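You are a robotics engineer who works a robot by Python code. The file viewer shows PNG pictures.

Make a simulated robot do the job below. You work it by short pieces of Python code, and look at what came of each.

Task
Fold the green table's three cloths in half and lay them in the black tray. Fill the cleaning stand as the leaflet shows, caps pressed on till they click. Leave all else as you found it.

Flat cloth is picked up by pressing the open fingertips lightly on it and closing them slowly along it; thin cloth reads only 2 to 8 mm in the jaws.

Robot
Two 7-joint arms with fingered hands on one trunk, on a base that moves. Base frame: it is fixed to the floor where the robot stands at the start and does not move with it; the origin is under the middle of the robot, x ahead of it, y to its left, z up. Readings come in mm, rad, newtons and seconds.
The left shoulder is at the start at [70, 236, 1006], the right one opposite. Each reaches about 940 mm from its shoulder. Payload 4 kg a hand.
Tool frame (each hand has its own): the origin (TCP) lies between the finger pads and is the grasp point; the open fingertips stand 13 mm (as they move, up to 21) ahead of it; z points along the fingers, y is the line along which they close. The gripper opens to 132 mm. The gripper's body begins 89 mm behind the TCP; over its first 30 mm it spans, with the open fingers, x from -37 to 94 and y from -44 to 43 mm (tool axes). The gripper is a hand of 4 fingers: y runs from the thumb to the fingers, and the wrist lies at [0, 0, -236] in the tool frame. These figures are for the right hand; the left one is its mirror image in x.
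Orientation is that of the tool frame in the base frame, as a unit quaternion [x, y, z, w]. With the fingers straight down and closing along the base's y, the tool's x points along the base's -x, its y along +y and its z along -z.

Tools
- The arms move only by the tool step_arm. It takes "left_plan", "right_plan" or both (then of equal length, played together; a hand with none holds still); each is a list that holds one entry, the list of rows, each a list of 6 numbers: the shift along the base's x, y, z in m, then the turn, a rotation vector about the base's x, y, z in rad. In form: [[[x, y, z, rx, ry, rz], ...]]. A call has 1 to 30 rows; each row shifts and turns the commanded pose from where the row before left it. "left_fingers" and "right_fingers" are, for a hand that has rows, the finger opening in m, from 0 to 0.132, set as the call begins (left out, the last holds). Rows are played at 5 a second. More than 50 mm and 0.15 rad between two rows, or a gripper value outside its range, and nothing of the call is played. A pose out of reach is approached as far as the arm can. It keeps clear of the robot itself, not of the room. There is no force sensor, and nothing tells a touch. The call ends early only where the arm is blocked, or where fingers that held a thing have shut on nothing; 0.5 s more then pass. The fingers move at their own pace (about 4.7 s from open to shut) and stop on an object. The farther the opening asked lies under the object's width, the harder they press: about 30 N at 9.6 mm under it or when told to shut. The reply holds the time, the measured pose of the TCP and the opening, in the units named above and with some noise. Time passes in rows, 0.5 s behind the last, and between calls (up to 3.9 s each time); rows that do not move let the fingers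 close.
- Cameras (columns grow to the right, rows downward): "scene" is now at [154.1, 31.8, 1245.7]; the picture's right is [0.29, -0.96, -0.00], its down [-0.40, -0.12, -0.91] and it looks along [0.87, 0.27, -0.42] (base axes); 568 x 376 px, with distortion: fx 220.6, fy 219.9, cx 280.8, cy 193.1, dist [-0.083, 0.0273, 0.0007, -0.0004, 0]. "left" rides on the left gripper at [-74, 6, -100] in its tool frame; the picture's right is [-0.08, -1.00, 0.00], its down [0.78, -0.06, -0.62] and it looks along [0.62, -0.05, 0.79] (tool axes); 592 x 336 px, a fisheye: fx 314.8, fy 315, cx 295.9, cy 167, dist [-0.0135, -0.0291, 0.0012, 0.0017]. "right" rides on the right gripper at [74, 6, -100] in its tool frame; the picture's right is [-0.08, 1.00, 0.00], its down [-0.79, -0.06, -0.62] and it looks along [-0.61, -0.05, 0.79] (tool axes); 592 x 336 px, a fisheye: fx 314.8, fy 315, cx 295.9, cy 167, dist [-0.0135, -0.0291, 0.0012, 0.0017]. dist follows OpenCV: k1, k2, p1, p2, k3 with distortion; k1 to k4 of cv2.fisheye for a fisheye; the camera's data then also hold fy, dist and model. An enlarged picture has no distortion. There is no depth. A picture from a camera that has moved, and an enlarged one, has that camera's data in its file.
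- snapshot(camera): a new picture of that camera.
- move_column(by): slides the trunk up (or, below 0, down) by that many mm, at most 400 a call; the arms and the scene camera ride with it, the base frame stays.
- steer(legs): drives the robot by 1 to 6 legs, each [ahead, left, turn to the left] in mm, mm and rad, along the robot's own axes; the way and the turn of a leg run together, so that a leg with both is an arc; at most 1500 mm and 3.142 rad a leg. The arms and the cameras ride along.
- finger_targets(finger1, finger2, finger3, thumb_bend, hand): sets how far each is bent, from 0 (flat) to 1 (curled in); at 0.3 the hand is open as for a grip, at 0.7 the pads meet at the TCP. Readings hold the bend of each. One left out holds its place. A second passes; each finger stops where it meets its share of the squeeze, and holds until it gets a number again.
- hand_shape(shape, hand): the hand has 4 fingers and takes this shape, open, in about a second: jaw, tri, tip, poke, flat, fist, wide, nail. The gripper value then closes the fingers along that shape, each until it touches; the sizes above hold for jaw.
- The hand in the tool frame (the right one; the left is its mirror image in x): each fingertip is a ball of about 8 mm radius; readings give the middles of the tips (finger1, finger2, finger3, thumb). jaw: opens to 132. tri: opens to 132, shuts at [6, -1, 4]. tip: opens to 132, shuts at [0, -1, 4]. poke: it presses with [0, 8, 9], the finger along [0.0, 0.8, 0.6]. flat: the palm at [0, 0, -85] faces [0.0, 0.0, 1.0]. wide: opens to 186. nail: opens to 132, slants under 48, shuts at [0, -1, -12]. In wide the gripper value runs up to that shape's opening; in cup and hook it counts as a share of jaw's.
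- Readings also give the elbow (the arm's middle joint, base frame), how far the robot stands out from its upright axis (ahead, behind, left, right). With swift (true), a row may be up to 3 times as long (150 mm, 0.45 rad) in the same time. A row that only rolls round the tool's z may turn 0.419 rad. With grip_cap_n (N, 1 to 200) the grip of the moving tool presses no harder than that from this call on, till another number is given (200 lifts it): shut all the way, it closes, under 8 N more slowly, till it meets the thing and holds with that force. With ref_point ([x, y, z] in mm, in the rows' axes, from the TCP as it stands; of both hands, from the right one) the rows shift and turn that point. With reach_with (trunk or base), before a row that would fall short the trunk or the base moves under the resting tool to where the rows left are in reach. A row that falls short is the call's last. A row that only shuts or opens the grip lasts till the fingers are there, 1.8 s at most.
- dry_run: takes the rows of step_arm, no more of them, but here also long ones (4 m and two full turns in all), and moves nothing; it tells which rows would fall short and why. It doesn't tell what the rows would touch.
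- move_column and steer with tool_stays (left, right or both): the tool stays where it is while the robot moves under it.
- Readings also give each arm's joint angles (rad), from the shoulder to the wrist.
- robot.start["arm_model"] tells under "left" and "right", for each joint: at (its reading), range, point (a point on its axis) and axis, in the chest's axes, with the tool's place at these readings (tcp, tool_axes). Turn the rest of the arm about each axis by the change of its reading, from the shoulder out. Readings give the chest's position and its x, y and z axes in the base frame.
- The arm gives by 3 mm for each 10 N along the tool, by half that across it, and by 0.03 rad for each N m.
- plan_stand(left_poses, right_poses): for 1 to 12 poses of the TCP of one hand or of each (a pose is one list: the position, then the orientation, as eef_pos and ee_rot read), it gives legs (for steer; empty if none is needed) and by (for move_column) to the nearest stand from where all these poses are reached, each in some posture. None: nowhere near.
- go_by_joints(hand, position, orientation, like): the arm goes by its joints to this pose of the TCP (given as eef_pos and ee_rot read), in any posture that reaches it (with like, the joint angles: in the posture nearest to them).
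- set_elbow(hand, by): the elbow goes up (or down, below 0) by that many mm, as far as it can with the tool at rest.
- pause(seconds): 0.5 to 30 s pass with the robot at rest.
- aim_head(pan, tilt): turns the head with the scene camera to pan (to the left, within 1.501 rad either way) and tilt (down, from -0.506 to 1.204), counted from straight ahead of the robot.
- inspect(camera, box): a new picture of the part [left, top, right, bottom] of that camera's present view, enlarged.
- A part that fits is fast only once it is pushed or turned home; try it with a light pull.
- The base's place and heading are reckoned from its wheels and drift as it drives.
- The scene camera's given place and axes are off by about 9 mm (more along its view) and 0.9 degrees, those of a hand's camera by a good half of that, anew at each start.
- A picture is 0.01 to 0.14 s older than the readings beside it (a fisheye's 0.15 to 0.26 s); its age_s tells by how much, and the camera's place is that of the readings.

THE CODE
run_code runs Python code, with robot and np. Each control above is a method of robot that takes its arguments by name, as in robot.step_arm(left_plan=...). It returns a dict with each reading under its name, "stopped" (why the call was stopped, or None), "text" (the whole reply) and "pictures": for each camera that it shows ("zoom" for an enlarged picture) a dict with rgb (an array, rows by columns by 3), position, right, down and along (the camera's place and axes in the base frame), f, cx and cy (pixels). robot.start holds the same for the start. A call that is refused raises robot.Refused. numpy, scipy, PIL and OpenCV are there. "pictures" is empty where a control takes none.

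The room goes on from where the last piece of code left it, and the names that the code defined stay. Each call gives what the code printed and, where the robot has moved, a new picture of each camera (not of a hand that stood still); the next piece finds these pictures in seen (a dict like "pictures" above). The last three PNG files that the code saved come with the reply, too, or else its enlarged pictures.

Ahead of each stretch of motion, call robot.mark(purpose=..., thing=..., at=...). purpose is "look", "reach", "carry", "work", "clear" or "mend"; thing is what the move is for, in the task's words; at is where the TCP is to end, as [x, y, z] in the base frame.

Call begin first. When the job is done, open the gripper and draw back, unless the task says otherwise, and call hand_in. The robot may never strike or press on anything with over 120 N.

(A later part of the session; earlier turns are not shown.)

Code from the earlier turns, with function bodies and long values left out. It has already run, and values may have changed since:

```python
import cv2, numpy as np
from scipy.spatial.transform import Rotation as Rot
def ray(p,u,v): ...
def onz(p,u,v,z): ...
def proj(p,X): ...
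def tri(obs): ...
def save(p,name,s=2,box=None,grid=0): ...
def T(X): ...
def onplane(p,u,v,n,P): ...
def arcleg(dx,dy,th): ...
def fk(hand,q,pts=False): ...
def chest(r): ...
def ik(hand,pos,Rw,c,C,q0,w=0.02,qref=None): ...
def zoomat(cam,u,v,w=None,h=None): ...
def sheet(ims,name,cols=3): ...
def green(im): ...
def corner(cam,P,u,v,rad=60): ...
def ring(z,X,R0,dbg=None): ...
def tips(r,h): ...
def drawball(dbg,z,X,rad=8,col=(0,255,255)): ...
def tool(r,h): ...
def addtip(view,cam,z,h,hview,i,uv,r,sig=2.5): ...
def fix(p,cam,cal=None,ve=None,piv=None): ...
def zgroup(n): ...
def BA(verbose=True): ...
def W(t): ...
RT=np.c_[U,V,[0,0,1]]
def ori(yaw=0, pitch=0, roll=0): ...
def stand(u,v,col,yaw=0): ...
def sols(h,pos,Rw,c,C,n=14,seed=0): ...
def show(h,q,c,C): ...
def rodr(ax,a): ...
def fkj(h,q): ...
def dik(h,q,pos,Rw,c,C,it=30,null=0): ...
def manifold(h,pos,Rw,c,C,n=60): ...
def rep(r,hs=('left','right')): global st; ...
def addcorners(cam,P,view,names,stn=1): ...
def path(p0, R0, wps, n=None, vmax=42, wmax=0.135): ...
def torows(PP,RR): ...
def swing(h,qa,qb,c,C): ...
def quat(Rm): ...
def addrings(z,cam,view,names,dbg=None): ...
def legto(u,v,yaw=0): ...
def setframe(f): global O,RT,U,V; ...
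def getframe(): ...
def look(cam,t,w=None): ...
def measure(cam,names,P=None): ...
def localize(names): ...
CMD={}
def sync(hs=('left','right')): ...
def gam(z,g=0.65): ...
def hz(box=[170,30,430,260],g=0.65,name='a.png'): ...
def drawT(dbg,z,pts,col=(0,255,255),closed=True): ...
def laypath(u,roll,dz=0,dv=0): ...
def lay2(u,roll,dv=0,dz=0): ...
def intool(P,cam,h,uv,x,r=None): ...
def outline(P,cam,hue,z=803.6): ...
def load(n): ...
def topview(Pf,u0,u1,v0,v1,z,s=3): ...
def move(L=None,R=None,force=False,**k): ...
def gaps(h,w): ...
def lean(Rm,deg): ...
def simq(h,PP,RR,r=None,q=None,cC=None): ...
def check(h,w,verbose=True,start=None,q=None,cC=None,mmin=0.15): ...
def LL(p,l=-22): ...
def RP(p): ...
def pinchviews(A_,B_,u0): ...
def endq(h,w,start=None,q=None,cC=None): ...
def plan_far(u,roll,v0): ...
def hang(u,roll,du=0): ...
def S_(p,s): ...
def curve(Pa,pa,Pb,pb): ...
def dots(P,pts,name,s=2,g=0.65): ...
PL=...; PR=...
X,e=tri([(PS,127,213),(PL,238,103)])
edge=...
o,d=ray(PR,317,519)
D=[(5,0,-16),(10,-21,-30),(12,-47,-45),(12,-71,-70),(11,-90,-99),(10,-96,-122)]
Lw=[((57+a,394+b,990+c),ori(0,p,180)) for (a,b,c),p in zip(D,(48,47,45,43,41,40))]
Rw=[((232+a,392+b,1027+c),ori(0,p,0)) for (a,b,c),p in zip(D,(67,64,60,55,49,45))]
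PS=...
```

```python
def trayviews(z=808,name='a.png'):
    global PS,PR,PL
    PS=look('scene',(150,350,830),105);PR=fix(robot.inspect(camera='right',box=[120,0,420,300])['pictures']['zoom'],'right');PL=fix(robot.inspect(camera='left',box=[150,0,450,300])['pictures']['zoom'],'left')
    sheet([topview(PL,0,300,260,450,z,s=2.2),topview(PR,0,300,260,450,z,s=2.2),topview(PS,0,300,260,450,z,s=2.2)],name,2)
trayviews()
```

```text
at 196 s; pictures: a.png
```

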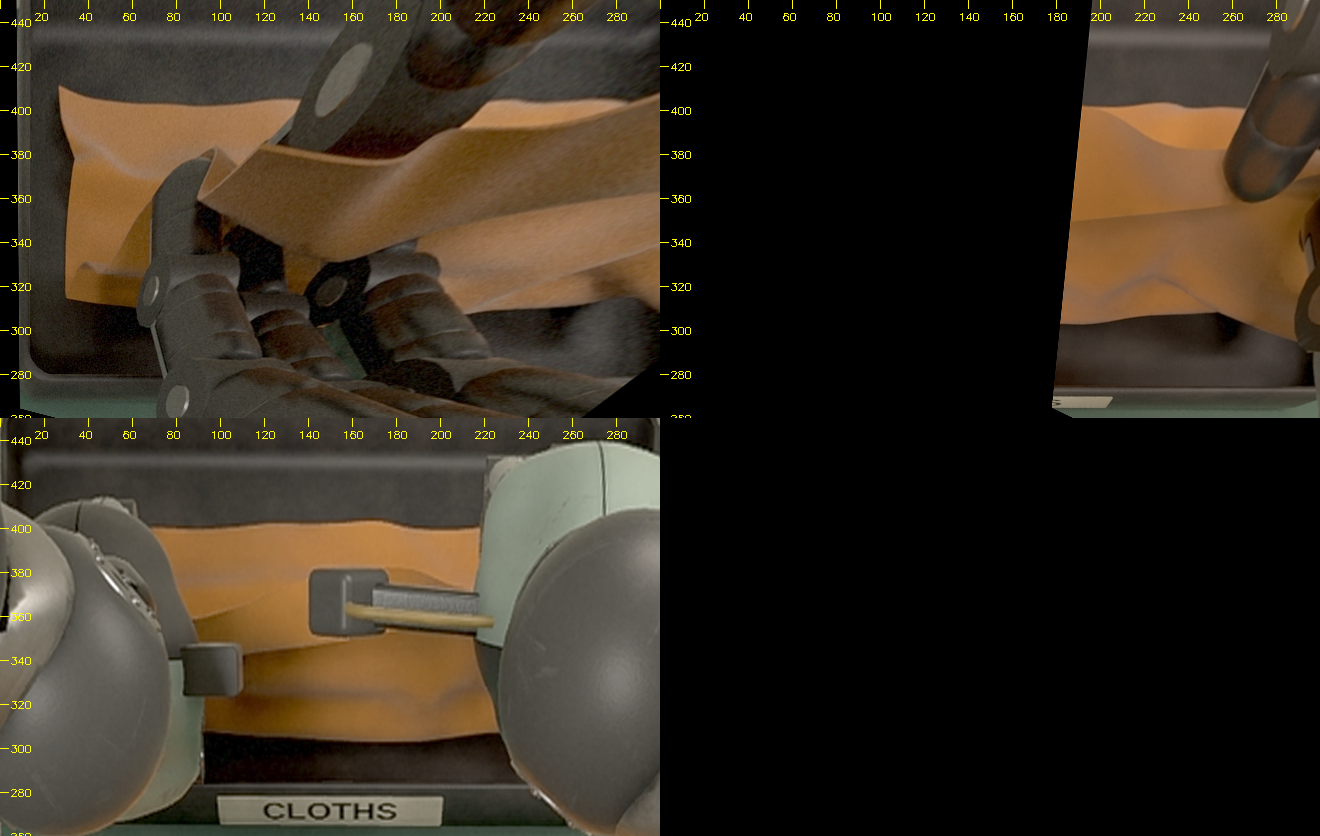

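```python
Lw=[((67,298,853),ori(0,38,180)),((65,311,841),ori(0,35,180)),((63,330,835),ori(0,32,180)),((62,347,833),ori(0,30,180))]
Rw=[((242,297,886),ori(0,42,0)),((241,317,861),ori(0,37,0)),((240,349,842),ori(0,32,0)),((240,378,833),ori(0,30,0))]
if check('left',Lw) and check('right',Rw):
    robot.mark(purpose='work',thing='orange cloth',at=list(W(Rw[-1][0])))
    r=move(L=Lw,R=Rw,vmax=16,wmax=.06,post=1)
    trayviews(812);hz([60,0,420,336],name='b.png')
```

```text
left OK shelf gap 167, wall gap 811, err 0.0, margin 0.55 (j2) end [ 1.22  0.14 -1.94  0.79 -0.62 -0.3  -0.91] marg 0.55 elbow [ -86.   -1. 1254.] j5 [  43.  204. 1110.]
right OK shelf gap 125, wall gap 388, err 0.1, margin 0.35 (j2) end [ 0.85 -0.05 -0.7   0.52 -0.24 -0.78  0.86] marg 0.35 elbow [ 368.  -46. 1174.] j5 [ 282.  201. 1068.]
t 198.9 stopped None base [ 169.9 -389.3] 0.5 chest z 1384.8
  left [ 62.1 347.  832.5] z [ 0.003  0.503 -0.864] y [-0.    -0.864 -0.503] w 0.0 bend [0.74, 0.69, 0.74, 0.7] q [ 1.22  0.16 -1.93  0.83 -0.62 -0.33 -0.91] elbow [ -94.   -2. 1255.]
  right [239.6 376.6 833.5] z [-0.004  0.501 -0.865] y [-0.002  0.865  0.501] w 0.0 bend [0.74, 0.72, 0.74, 0.66] q [ 0.81 -0.02 -0.69  0.61 -0.23 -0.83  0.85] elbow [ 377.  -55. 1163.]
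   off cmd left [ 0.1 -0.  -0.5] rot [ 0.23 -0.13 -0.09] [[-23.5, -2.4, 4.2], [0.1, 7.4, 7.3], [23.2, -1.9, 3.7], [0.3, -7.3, 4.3]]
   off cmd right [-0.4 -1.4  0.5] rot [0.07 0.13 0.23] [[23.0, -3.2, 4.1], [-0.4, 1.0, 5.5], [-23.5, -4.1, 4.0], [0.0, -13.7, 1.5]]
at 199 s; pictures: scene, right, left, a.png, b.png
```

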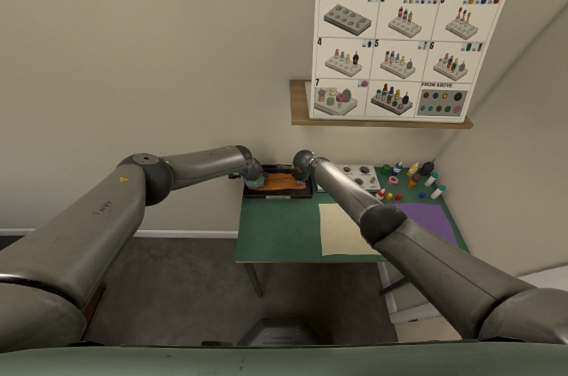

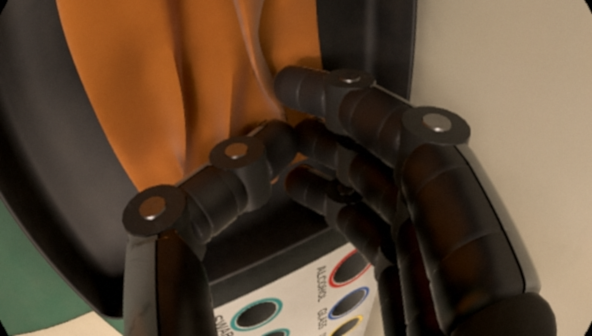

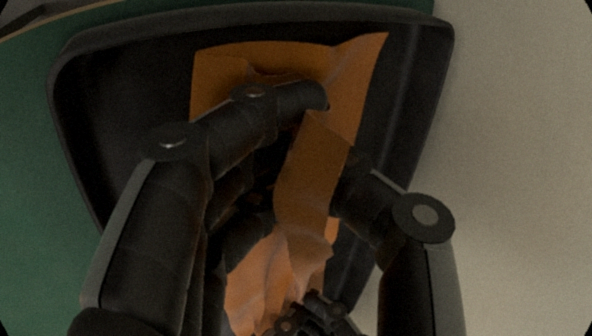

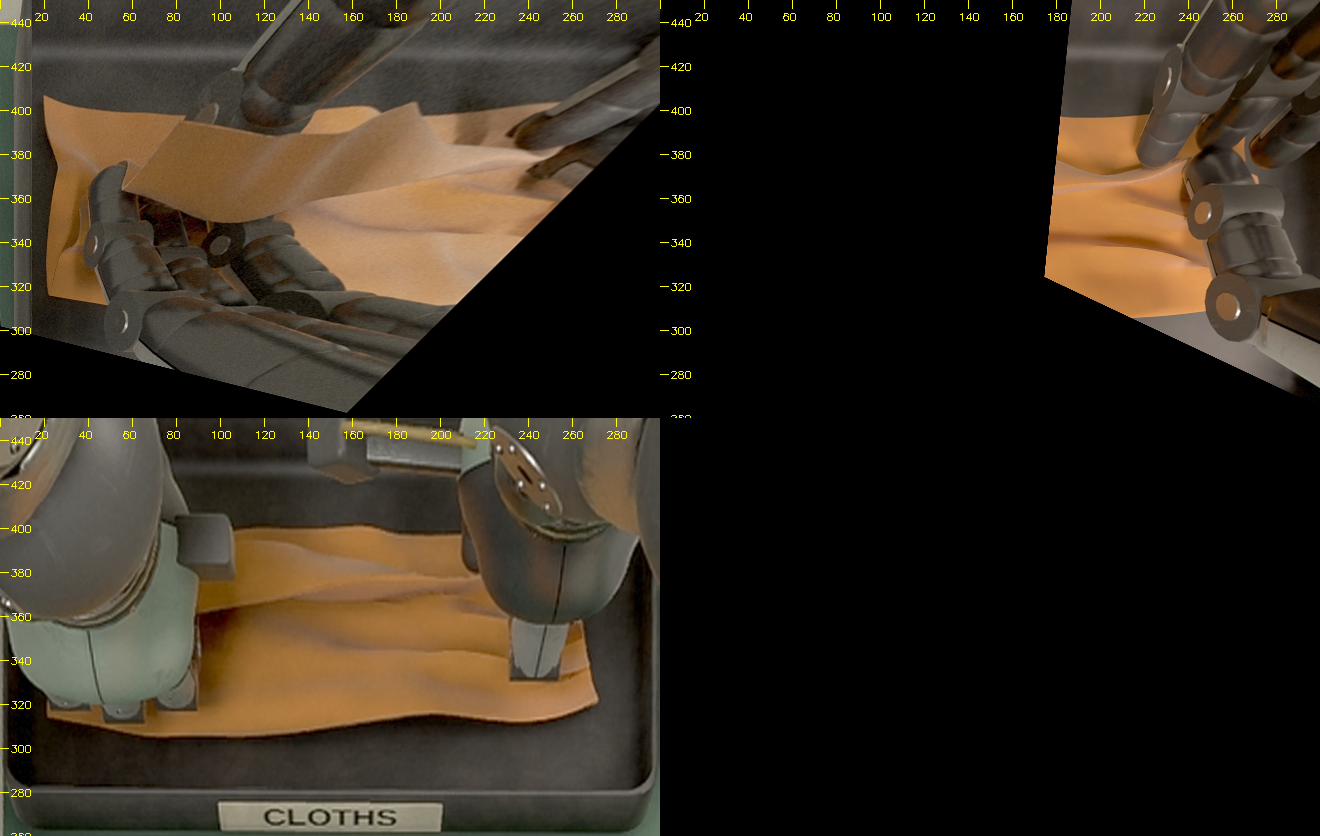

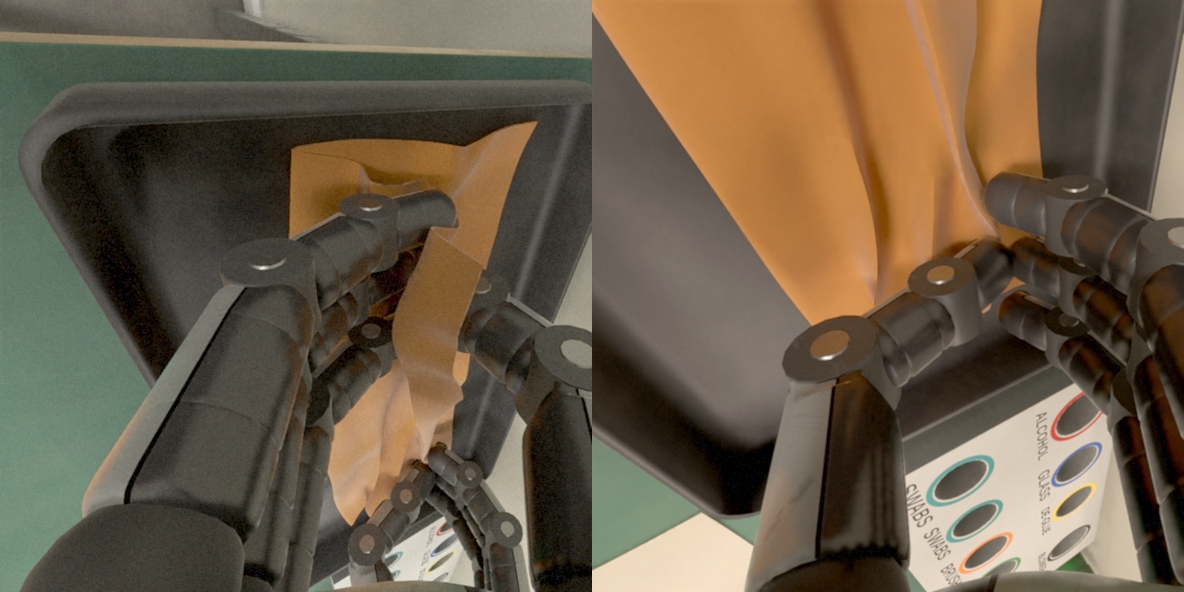

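```python
Lw=[((65,315,850),ori(0,33,180)),((66,288,861),ori(0,36,180)),((66,273,862),ori(0,37,180))]
Rw=[((240,338,866),ori(0,34,0)),((241,295,892),ori(0,38,0)),((241,270,894),ori(0,40,0))]
if check('left',Lw) and check('right',Rw):
    robot.mark(purpose='work',thing='orange cloth',at=list(W(Rw[-1][0])))
    r=move(L=Lw,R=Rw,vmax=18,wmax=.06)
    trayviews(808);hz([60,0,420,336],name='b.png')
```

```text
left OK shelf gap 168, wall gap 812, err 0.0, margin 0.55 (j2) end [ 1.26  0.38 -1.97  1.37 -0.57 -0.7  -0.77] marg 0.59 elbow [-167.   -8. 1273.] j5 [  31.  124. 1121.]
right OK shelf gap 127, wall gap 389, err 0.0, margin 0.35 (j2) end [ 0.49  0.31 -0.89  1.49 -0.06 -1.12  0.98] marg 0.71 elbow [ 489. -142. 1096.] j5 [ 300.   66. 1076.]
t 201.6 stopped stopped in row 9 (right hand): the held thing left the tool; the commanded pose is now the measured one base [ 169.9 -389.3] 0.5 chest z 1385.3
  left [ 66.3 272.3 861.9] z [-0.001  0.601 -0.799] y [-0.001 -0.799 -0.601] w 0.0 bend [0.74, 0.69, 0.74, 0.7] q [ 1.28  0.38 -1.99  1.39 -0.58 -0.7  -0.75] elbow [-167.   -9. 1276.]
  right [240.7 267.2 895.4] z [-0.005  0.642 -0.767] y [-0.     0.767  0.642] w 0.0 bend [0.72, 0.71, 0.72, 0.7] q [ 0.48  0.32 -0.88  1.52 -0.07 -1.13  0.99] elbow [ 492. -147. 1096.]
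   ['stopped in row 9 (right hand): the held thing left the tool; the commanded pose is now the measured one']
   off cmd left [ 0.3 -0.7 -0.1] rot [-0.06  0.08 -0.05] [[-23.5, -2.4, 4.2], [0.1, 7.4, 7.3], [23.2, -1.9, 3.7], [0.3, -7.3, 4.3]]
   off cmd right [-0.3 -2.8  1.4] rot [-0.06  0.2   0.18] [[22.8, 2.8, 4.1], [0.4, 6.2, 4.9], [-23.2, 1.9, 3.9], [1.0, -9.5, 2.7]]
at 202 s; pictures: scene, right, left, a.png, b.png
```

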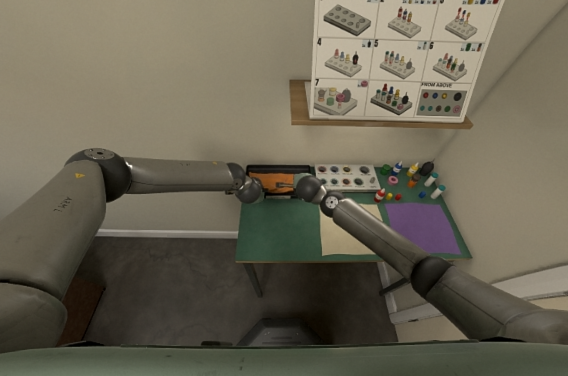

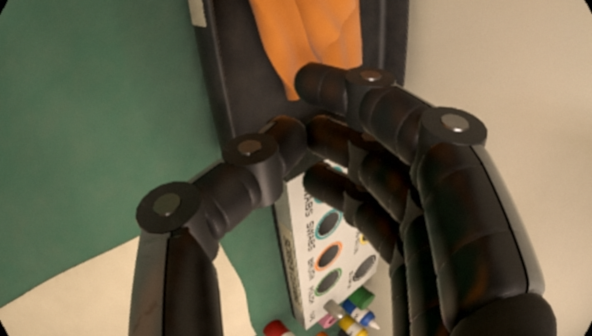

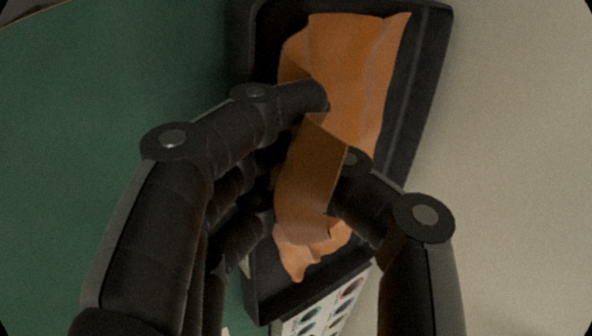

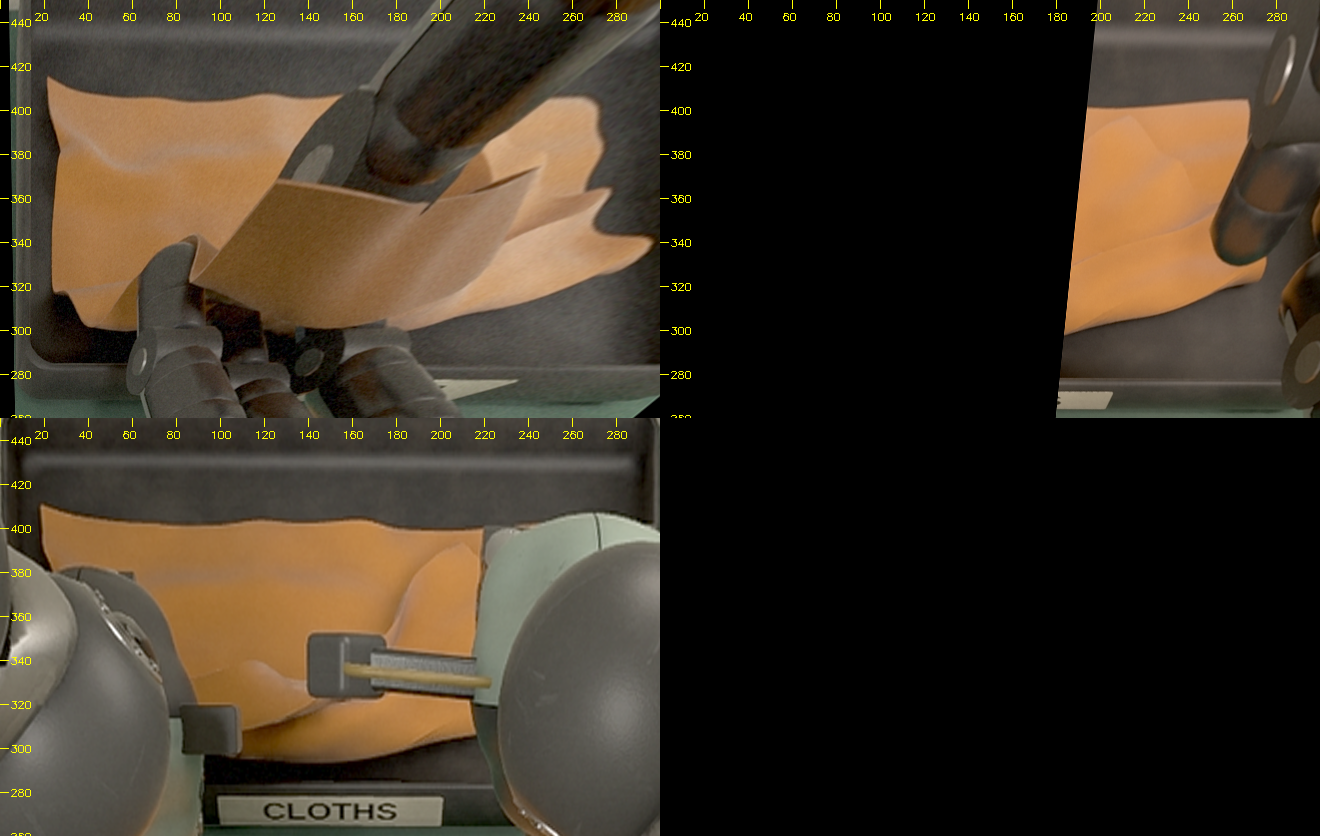

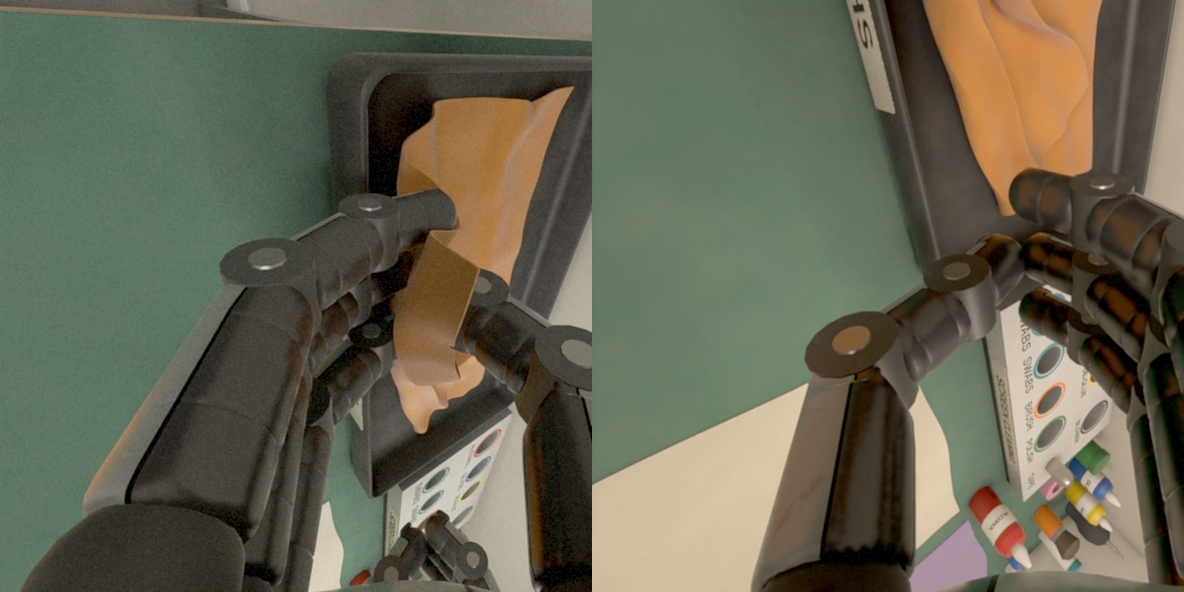

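```python
PR=fix(robot.inspect(camera='right',box=[220,0,400,130])['pictures']['zoom'],'right');PL=fix(robot.inspect(camera='left',box=[250,170,390,310])['pictures']['zoom'],'left');PS=look('scene',(200,350,815),45)
save(gam(PR,0.9),'a.png',1.7,grid=50);save(gam(PL,0.8),'b.png',1.5,grid=50);save(gam(PS,.9),'c.png',1.7,grid=50)
```

```text
at 202 s; pictures: a.png, b.png, c.png
```

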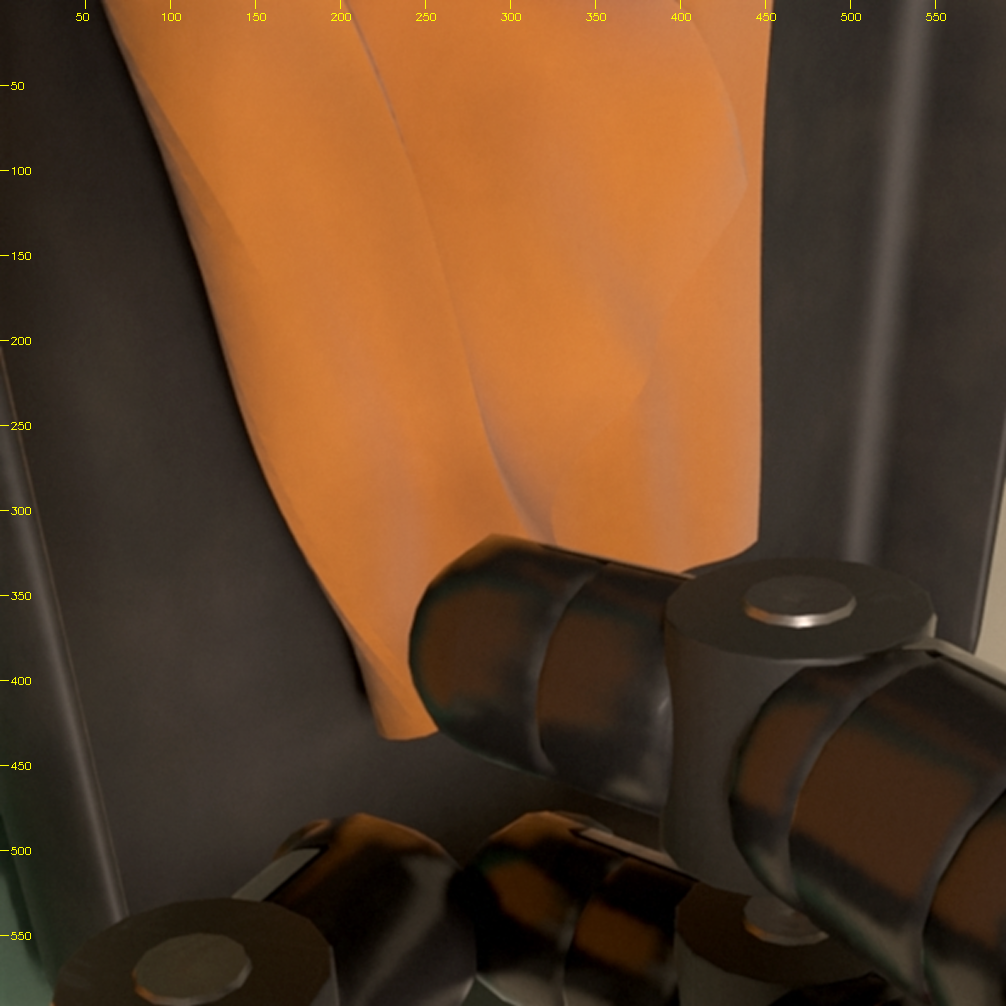

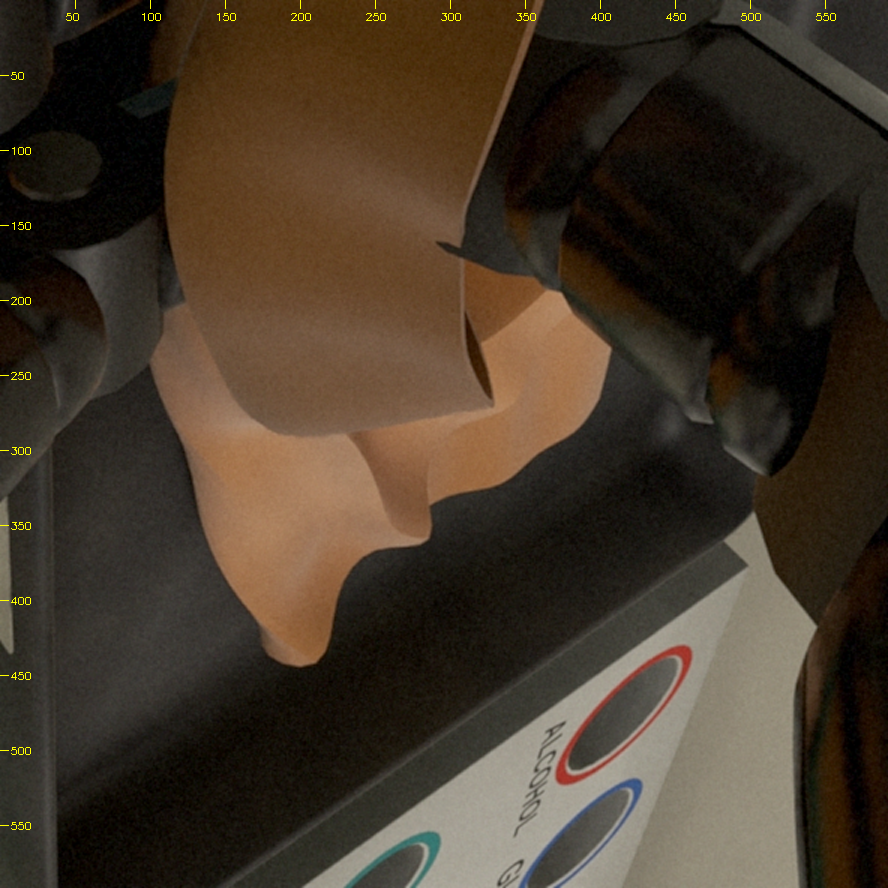

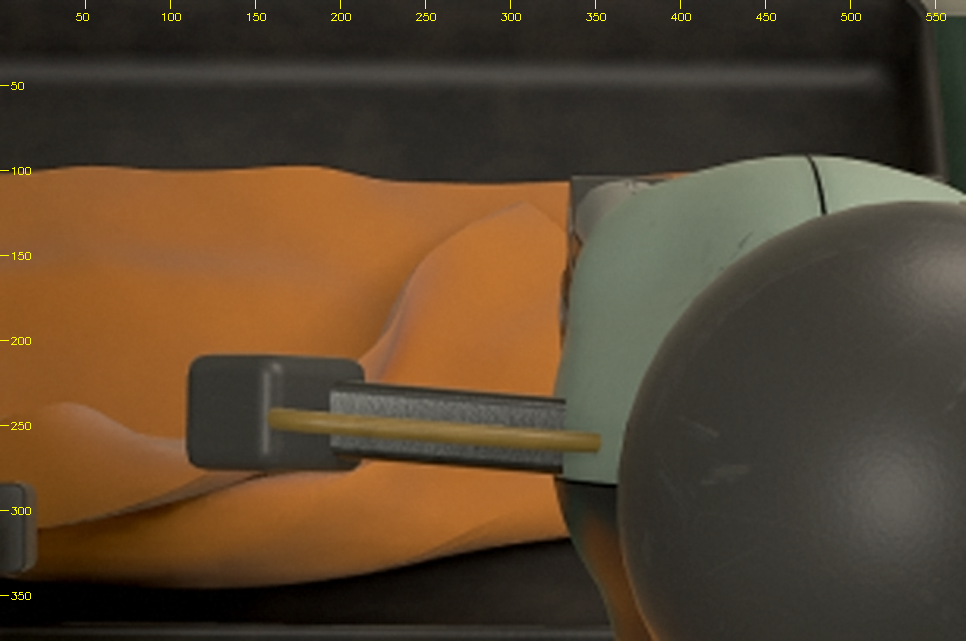

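```python
Lw=[((66,281,851),ori(-2,36,180)),((64,301,843),ori(-5,34,180)),((61,326,835),ori(-8,31,180)),((58,350,829),ori(-10,30,180))]
Rw=[((238,320,885),ori(6,35,0)),((228,378,862),ori(12,32,0))]
if check('left',Lw) and check('right',Rw):
    robot.mark(purpose='work',thing='orange cloth',at=list(W(Lw[-1][0])))
    r=move(L=Lw,R=Rw,vmax=16,wmax=.06,post=1)
    trayviews(811);hz([60,0,420,336],g=.8,name='b.png')
```

```text
left OK shelf gap 190, wall gap 812, err 0.0, margin 0.53 (j3) end [ 1.24  0.18 -2.03  0.8  -0.52 -0.18 -1.04] marg 0.53 elbow [ -99.    0. 1259.] j5 [  20.  204. 1104.]
right OK shelf gap 106, wall gap 388, err 0.0, margin 0.44 (j2) end [ 0.8   0.04 -0.67  0.72 -0.38 -0.79  0.77] marg 0.44 elbow [ 399.  -54. 1160.] j5 [ 305.  202. 1088.]
t 204.5 stopped None base [ 169.9 -389.4] 0.5 chest z 1385.1
  left [ 58.1 350.5 829. ] z [ 0.086  0.495 -0.865] y [-0.146 -0.853 -0.502] w 0.0 bend [0.74, 0.69, 0.74, 0.7] q [ 1.24  0.19 -2.02  0.83 -0.53 -0.21 -1.04] elbow [-104.   -1. 1261.]
  right [228.  379.4 860.8] z [-0.112  0.519 -0.847] y [-0.175  0.829  0.531] w 0.0 bend [0.72, 0.71, 0.72, 0.7] q [ 0.78  0.04 -0.66  0.76 -0.38 -0.81  0.76] elbow [ 401.  -59. 1156.]
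   off cmd left [0.1 0.5 0. ] rot [ 0.12 -0.07  0.28] [[-23.5, -2.4, 4.2], [0.1, 7.4, 7.3], [23.2, -1.9, 3.7], [0.3, -7.3, 4.3]]
   off cmd right [ 0.   1.4 -1.2] rot [ 0.06  0.12 -0.  ] [[23.1, 2.6, 4.2], [-0.2, 5.4, 5.8], [-22.9, 2.3, 4.8], [1.0, -9.5, 2.7]]
at 205 s; pictures: scene, right, left, a.png, b.png
```

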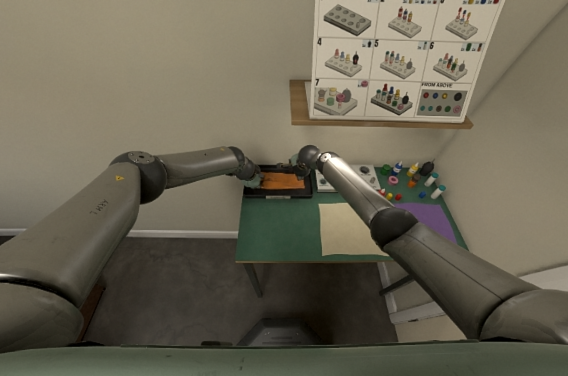

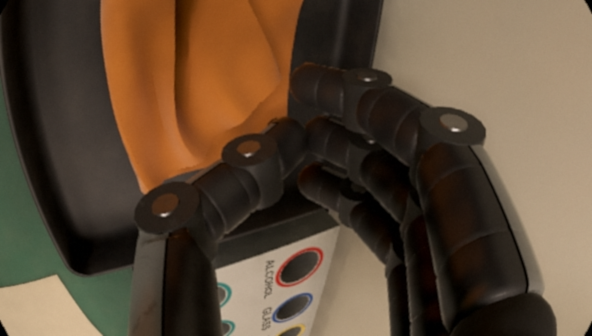

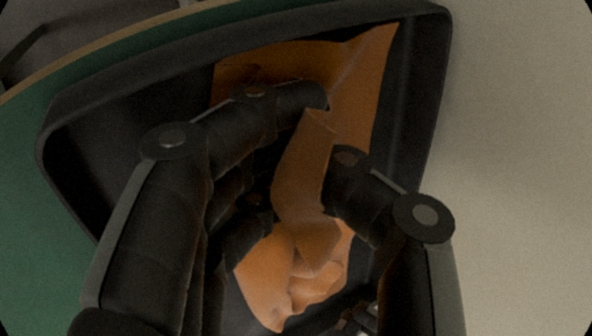

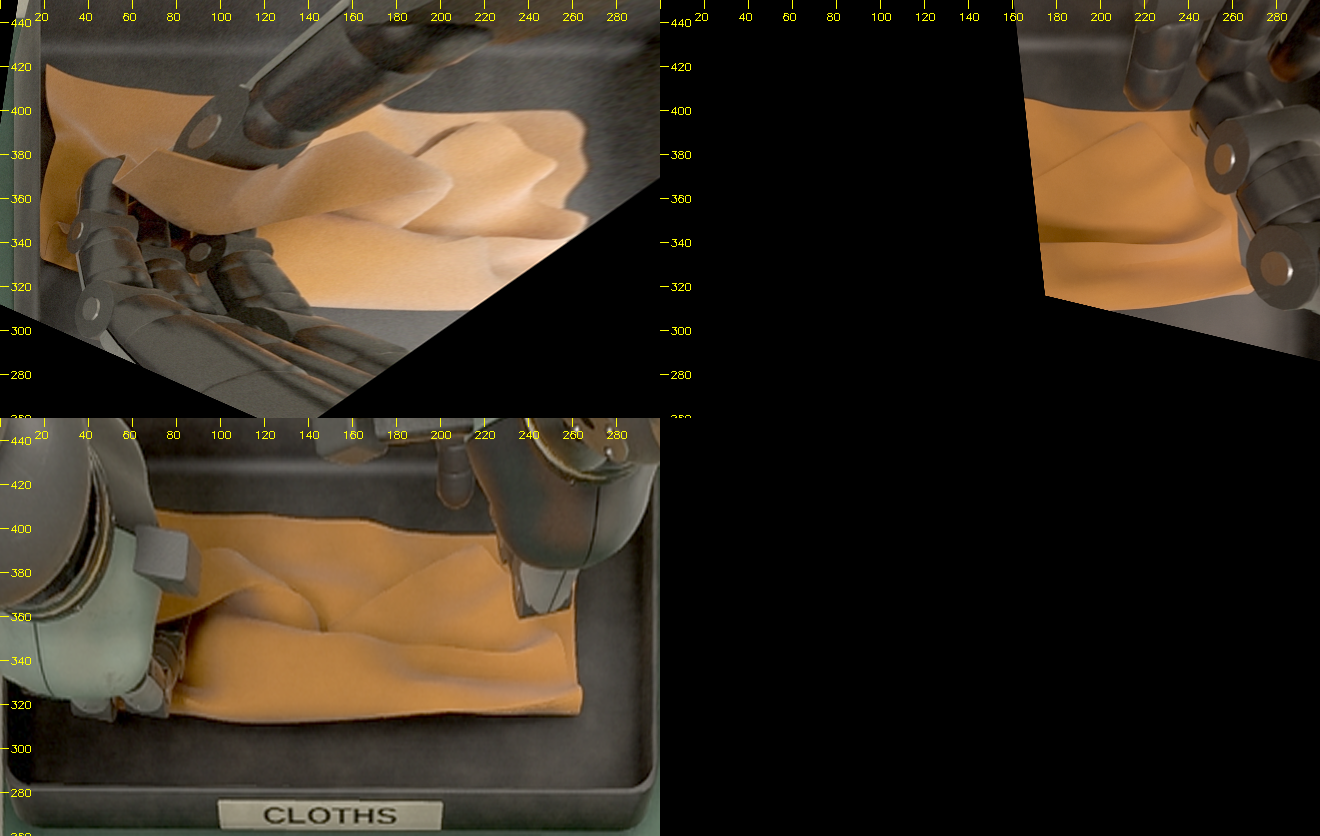

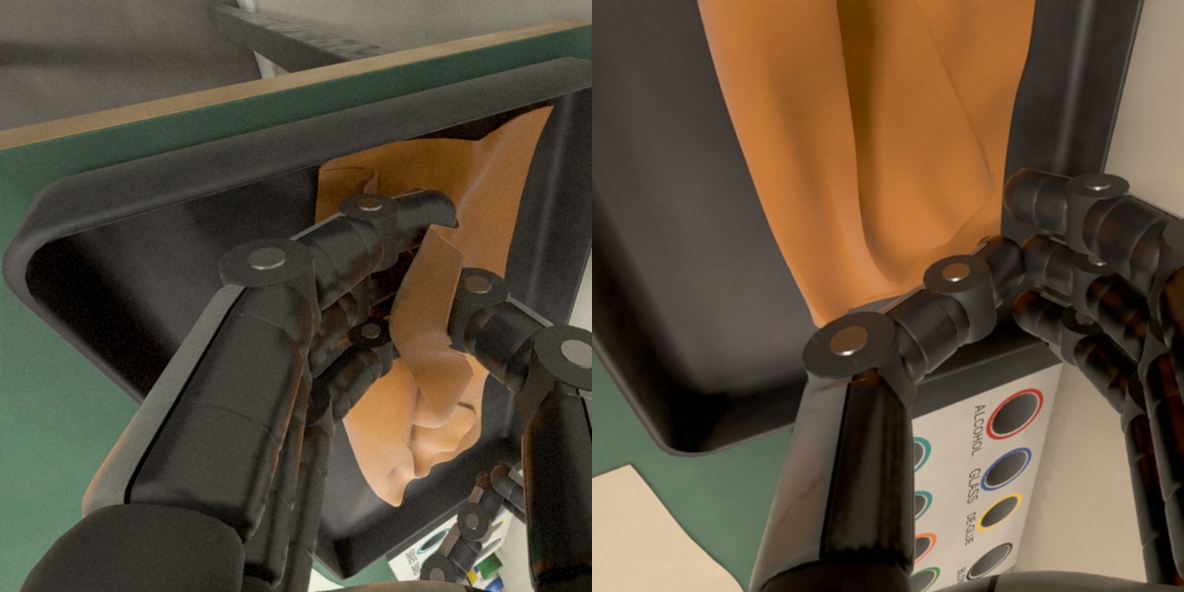

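```python
def Lo(p,lam,yaw=0): return RT@Rot.from_euler('z',yaw,degrees=True).as_matrix()@Rot.from_euler('x',p,degrees=True).as_matrix()@Rot.from_euler('y',-lam,degrees=True).as_matrix()@RT.T@ori(0,0,0)
print((RT.T@Lo(30,40)).round(2))
Lw=[((62,335,880),ori(-10,32,182)),((75,290,990),ori(-15,36,200)),((90,235,1075),ori(-25,40,255)),((100,205,1105),ori(-30,44,320)),((105,195,1105),Lo(32,38))]
check('left',Lw)
Rw=[((255,330,905),ori(22,40,-20)),((295,245,945),ori(42,52,-55)),((290,175,955),ori(58,60,-85))]
check('right',Rw)
```

```text
[[-0.77 -0.    0.64]
 [ 0.32  0.87  0.38]
 [-0.56  0.5  -0.66]]
left OK shelf gap 155, wall gap 831, err 0.1, margin 0.47 (j4) end [ 1.07  0.88 -1.14  1.95 -0.86 -0.22  2.17] marg 0.56 elbow [-314. -103. 1280.] j5 [ -99.   77. 1312.]
right OK shelf gap 107, wall gap 345, err 0.1, margin 0.22 (j5) end [ 0.13  0.3   0.07  1.63 -1.23 -0.34  1.82] marg 0.24 elbow [ 512. -246. 1061.] j5 [ 533.   33. 1089.]
at 205 s; pictures: none, as the robot has not moved
```

```python
Rw=[((255,330,905),ori(22,38,-12)),((300,250,955),ori(38,48,-35)),((305,195,990),ori(48,54,-55))]
if check('left',Lw) and check('right',Rw):
    robot.mark(purpose='mend',thing='orange cloth',at=list(W(Lw[-1][0])))
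    r=move(L=Lw,R=Rw,vmax=30,wmax=.14,post=2)
    PS=look('scene',(130,200,950),130);PR=fix(robot.snapshot(camera='right')['pictures']['right'],'right');PL=fix(robot.snapshot(camera='left')['pictures']['left'],'left')
    save(gam(PS),'a.png',1.8,grid=50);save(gam(PR),'b.png',2,grid=50);save(gam(PL),'c.png',2,grid=50)
```

```text
left OK shelf gap 155, wall gap 831, err 0.1, margin 0.47 (j4) end [ 1.07  0.88 -1.14  1.95 -0.86 -0.22  2.17] marg 0.56 elbow [-314. -103. 1280.] j5 [ -99.   77. 1312.]
right OK shelf gap 105, wall gap 360, err 0.1, margin 0.24 (j5) end [ 0.16  0.3   0.06  1.79 -1.22 -0.56  1.55] marg 0.24 elbow [ 511. -236. 1063.] j5 [ 518.   35. 1140.]
Traceback (most recent call last):
  File "code132", line 4, in <module>
    r=move(L=Lw,R=Rw,vmax=30,wmax=.14,post=2)
  File "code55", line 18, in move
    r=_move(L=L,R=R,**k)
  File "code27", line 16, in move
    r=robot.step_arm(**kw);CMD.update(end);rep(r,tuple(ws))
Refused: the rows must be a list of 1 to 30 entries
at 205 s; pictures: none, as the robot has not moved
```

```python
PP,RR=path(*CMD['left'],[(W(t),Rm) for t,Rm in Lw],n=30,vmax=45,wmax=.14);mx=(np.linalg.norm(np.diff(PP,axis=0),axis=1).max(),(RR[1:]*RR[:-1].inv()).magnitude().max());print(mx)
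if mx[0]<49 and mx[1]<0.149:
    r=move(L=Lw,R=Rw,n=30,vmax=45,wmax=.14)
    PS=look('scene',(130,200,950),130);PR=fix(robot.snapshot(camera='right')['pictures']['right'],'right');PL=fix(robot.snapshot(camera='left')['pictures']['left'],'left')
    save(gam(PS),'a.png',1.8,grid=50);save(gam(PR),'b.png',2,grid=50);save(gam(PL),'c.png',2,grid=50)
```

```text
(np.float64(45.70355952224853), np.float64(0.1269444741760134))
t 211.0 stopped None base [ 169.9 -389.3] 0.5 chest z 1384.8
  left [ 104.7  195.2 1105. ] z [ 0.616  0.416 -0.669] y [-0.     0.849  0.528] w 0.0 bend [0.74, 0.69, 0.74, 0.7] q [ 1.07  0.87 -1.13  1.96 -0.87 -0.22  2.18] elbow [-314. -105. 1279.]
  right [305.4 195.2 989.5] z [-0.604  0.538 -0.588] y [0.294 0.836 0.463] w 0.0 bend [0.72, 0.71, 0.72, 0.7] q [ 0.16  0.34  0.03  1.8  -1.2  -0.54  1.57] elbow [ 523. -240. 1067.]
   off cmd left [-0.3  0.2  0. ] rot [-0.1 -0.   0. ] [[-23.5, -2.4, 4.2], [0.2, 9.3, 8.2], [23.2, -1.9, 3.7], [0.1, -6.1, 3.6]]
   off cmd right [ 0.4  0.2 -0.5] rot [-0.05  0.01  0.24] [[23.1, 2.6, 4.2], [-0.2, 5.4, 5.8], [-22.9, 2.3, 4.8], [1.0, -9.5, 2.7]]
at 212 s; pictures: scene, right, left, a.png, b.png, c.png
```

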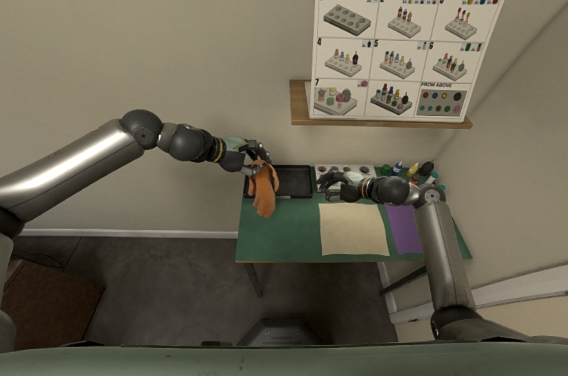

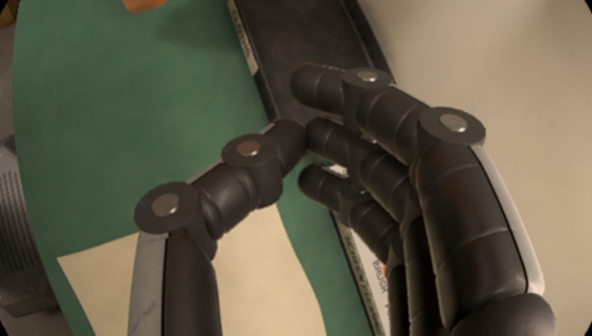

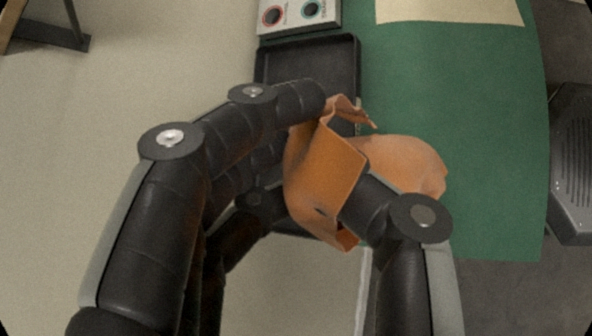

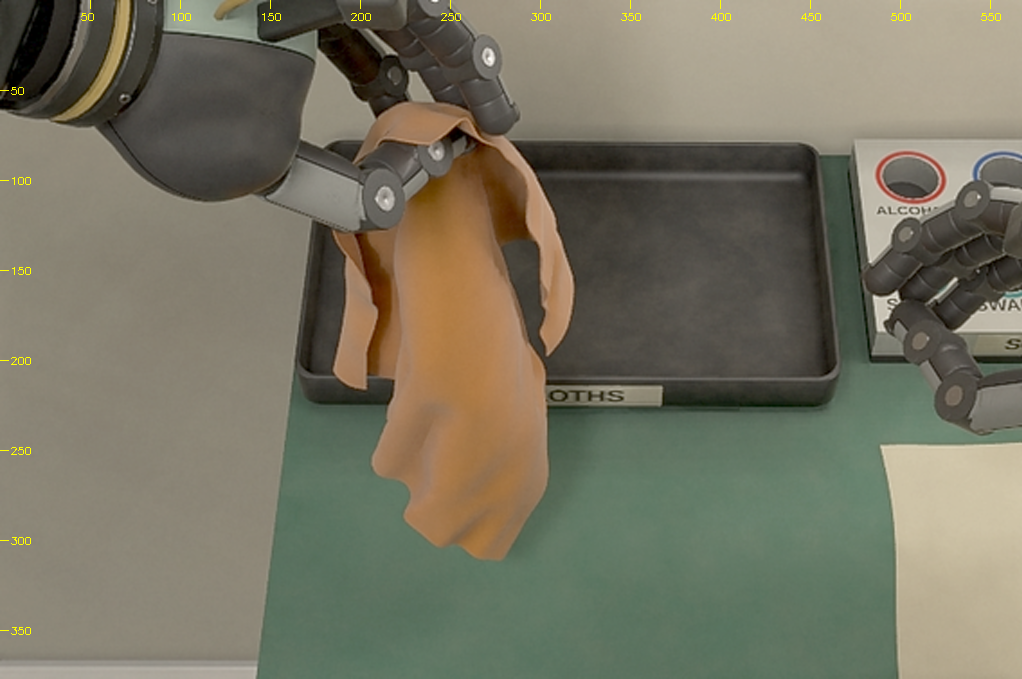

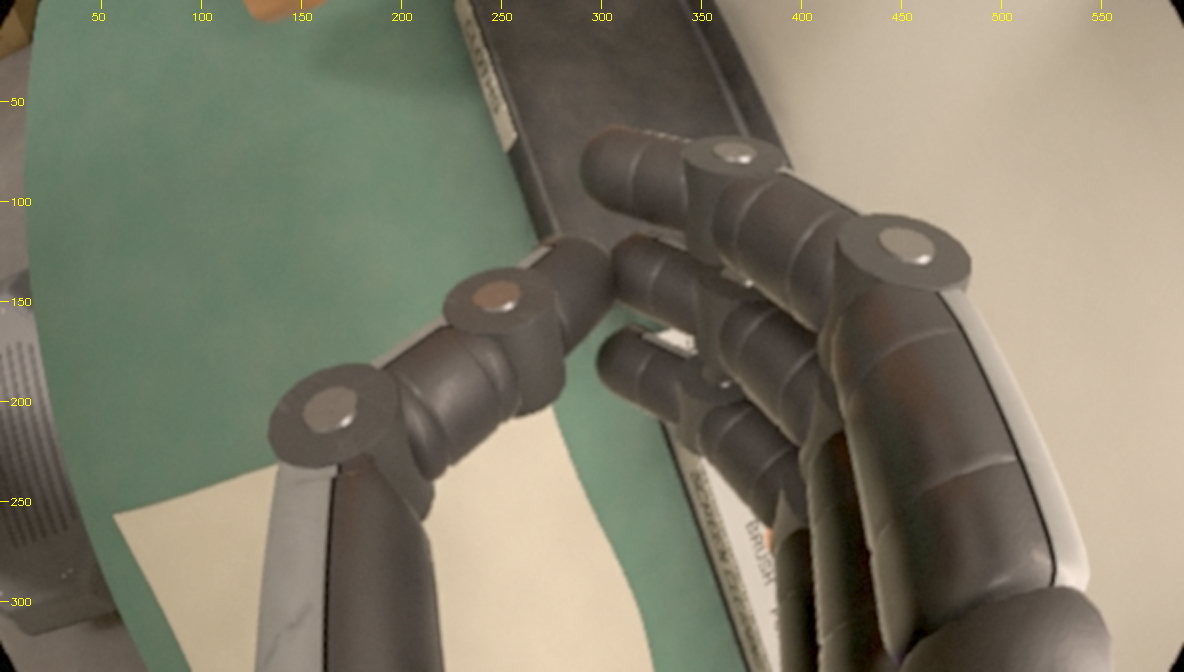

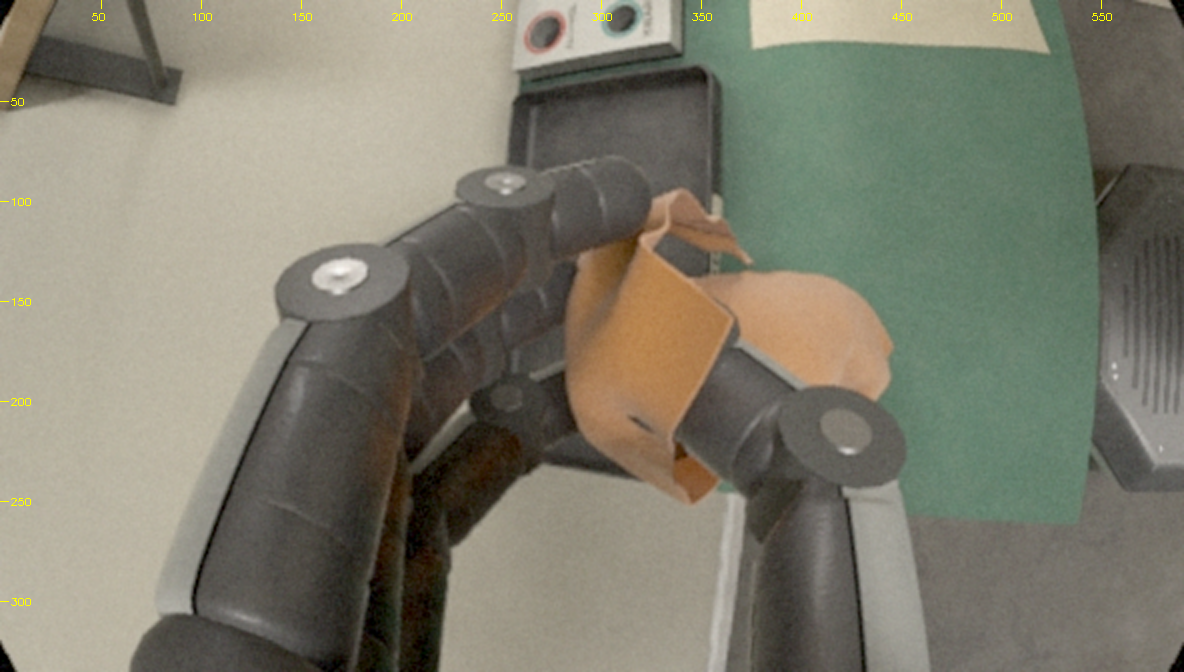

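```python
ZS=look('scene',(140,200,980),42);ZL=fix(robot.inspect(camera='left',box=[300,70,400,170])['pictures']['zoom'],'left')
save(gam(ZS,.75),'a.png',1.8,grid=50);save(gam(ZL,.75),'b.png',1.5,grid=50)
X,e=tri([(PS,304,197),(PL,375,131)]);print(T(X).round(1),e)
try:
    ZR=fix(robot.inspect(camera='right',box=[20,0,260,20])['pictures']['zoom'],'right');save(gam(ZR),'c.png',1.5,grid=50)
except Exception as ex: print(ex)
```

```text
[140.4 214.8 922.4] [1.7, 1.7]
at 214 s; pictures: a.png, b.png, c.png
```

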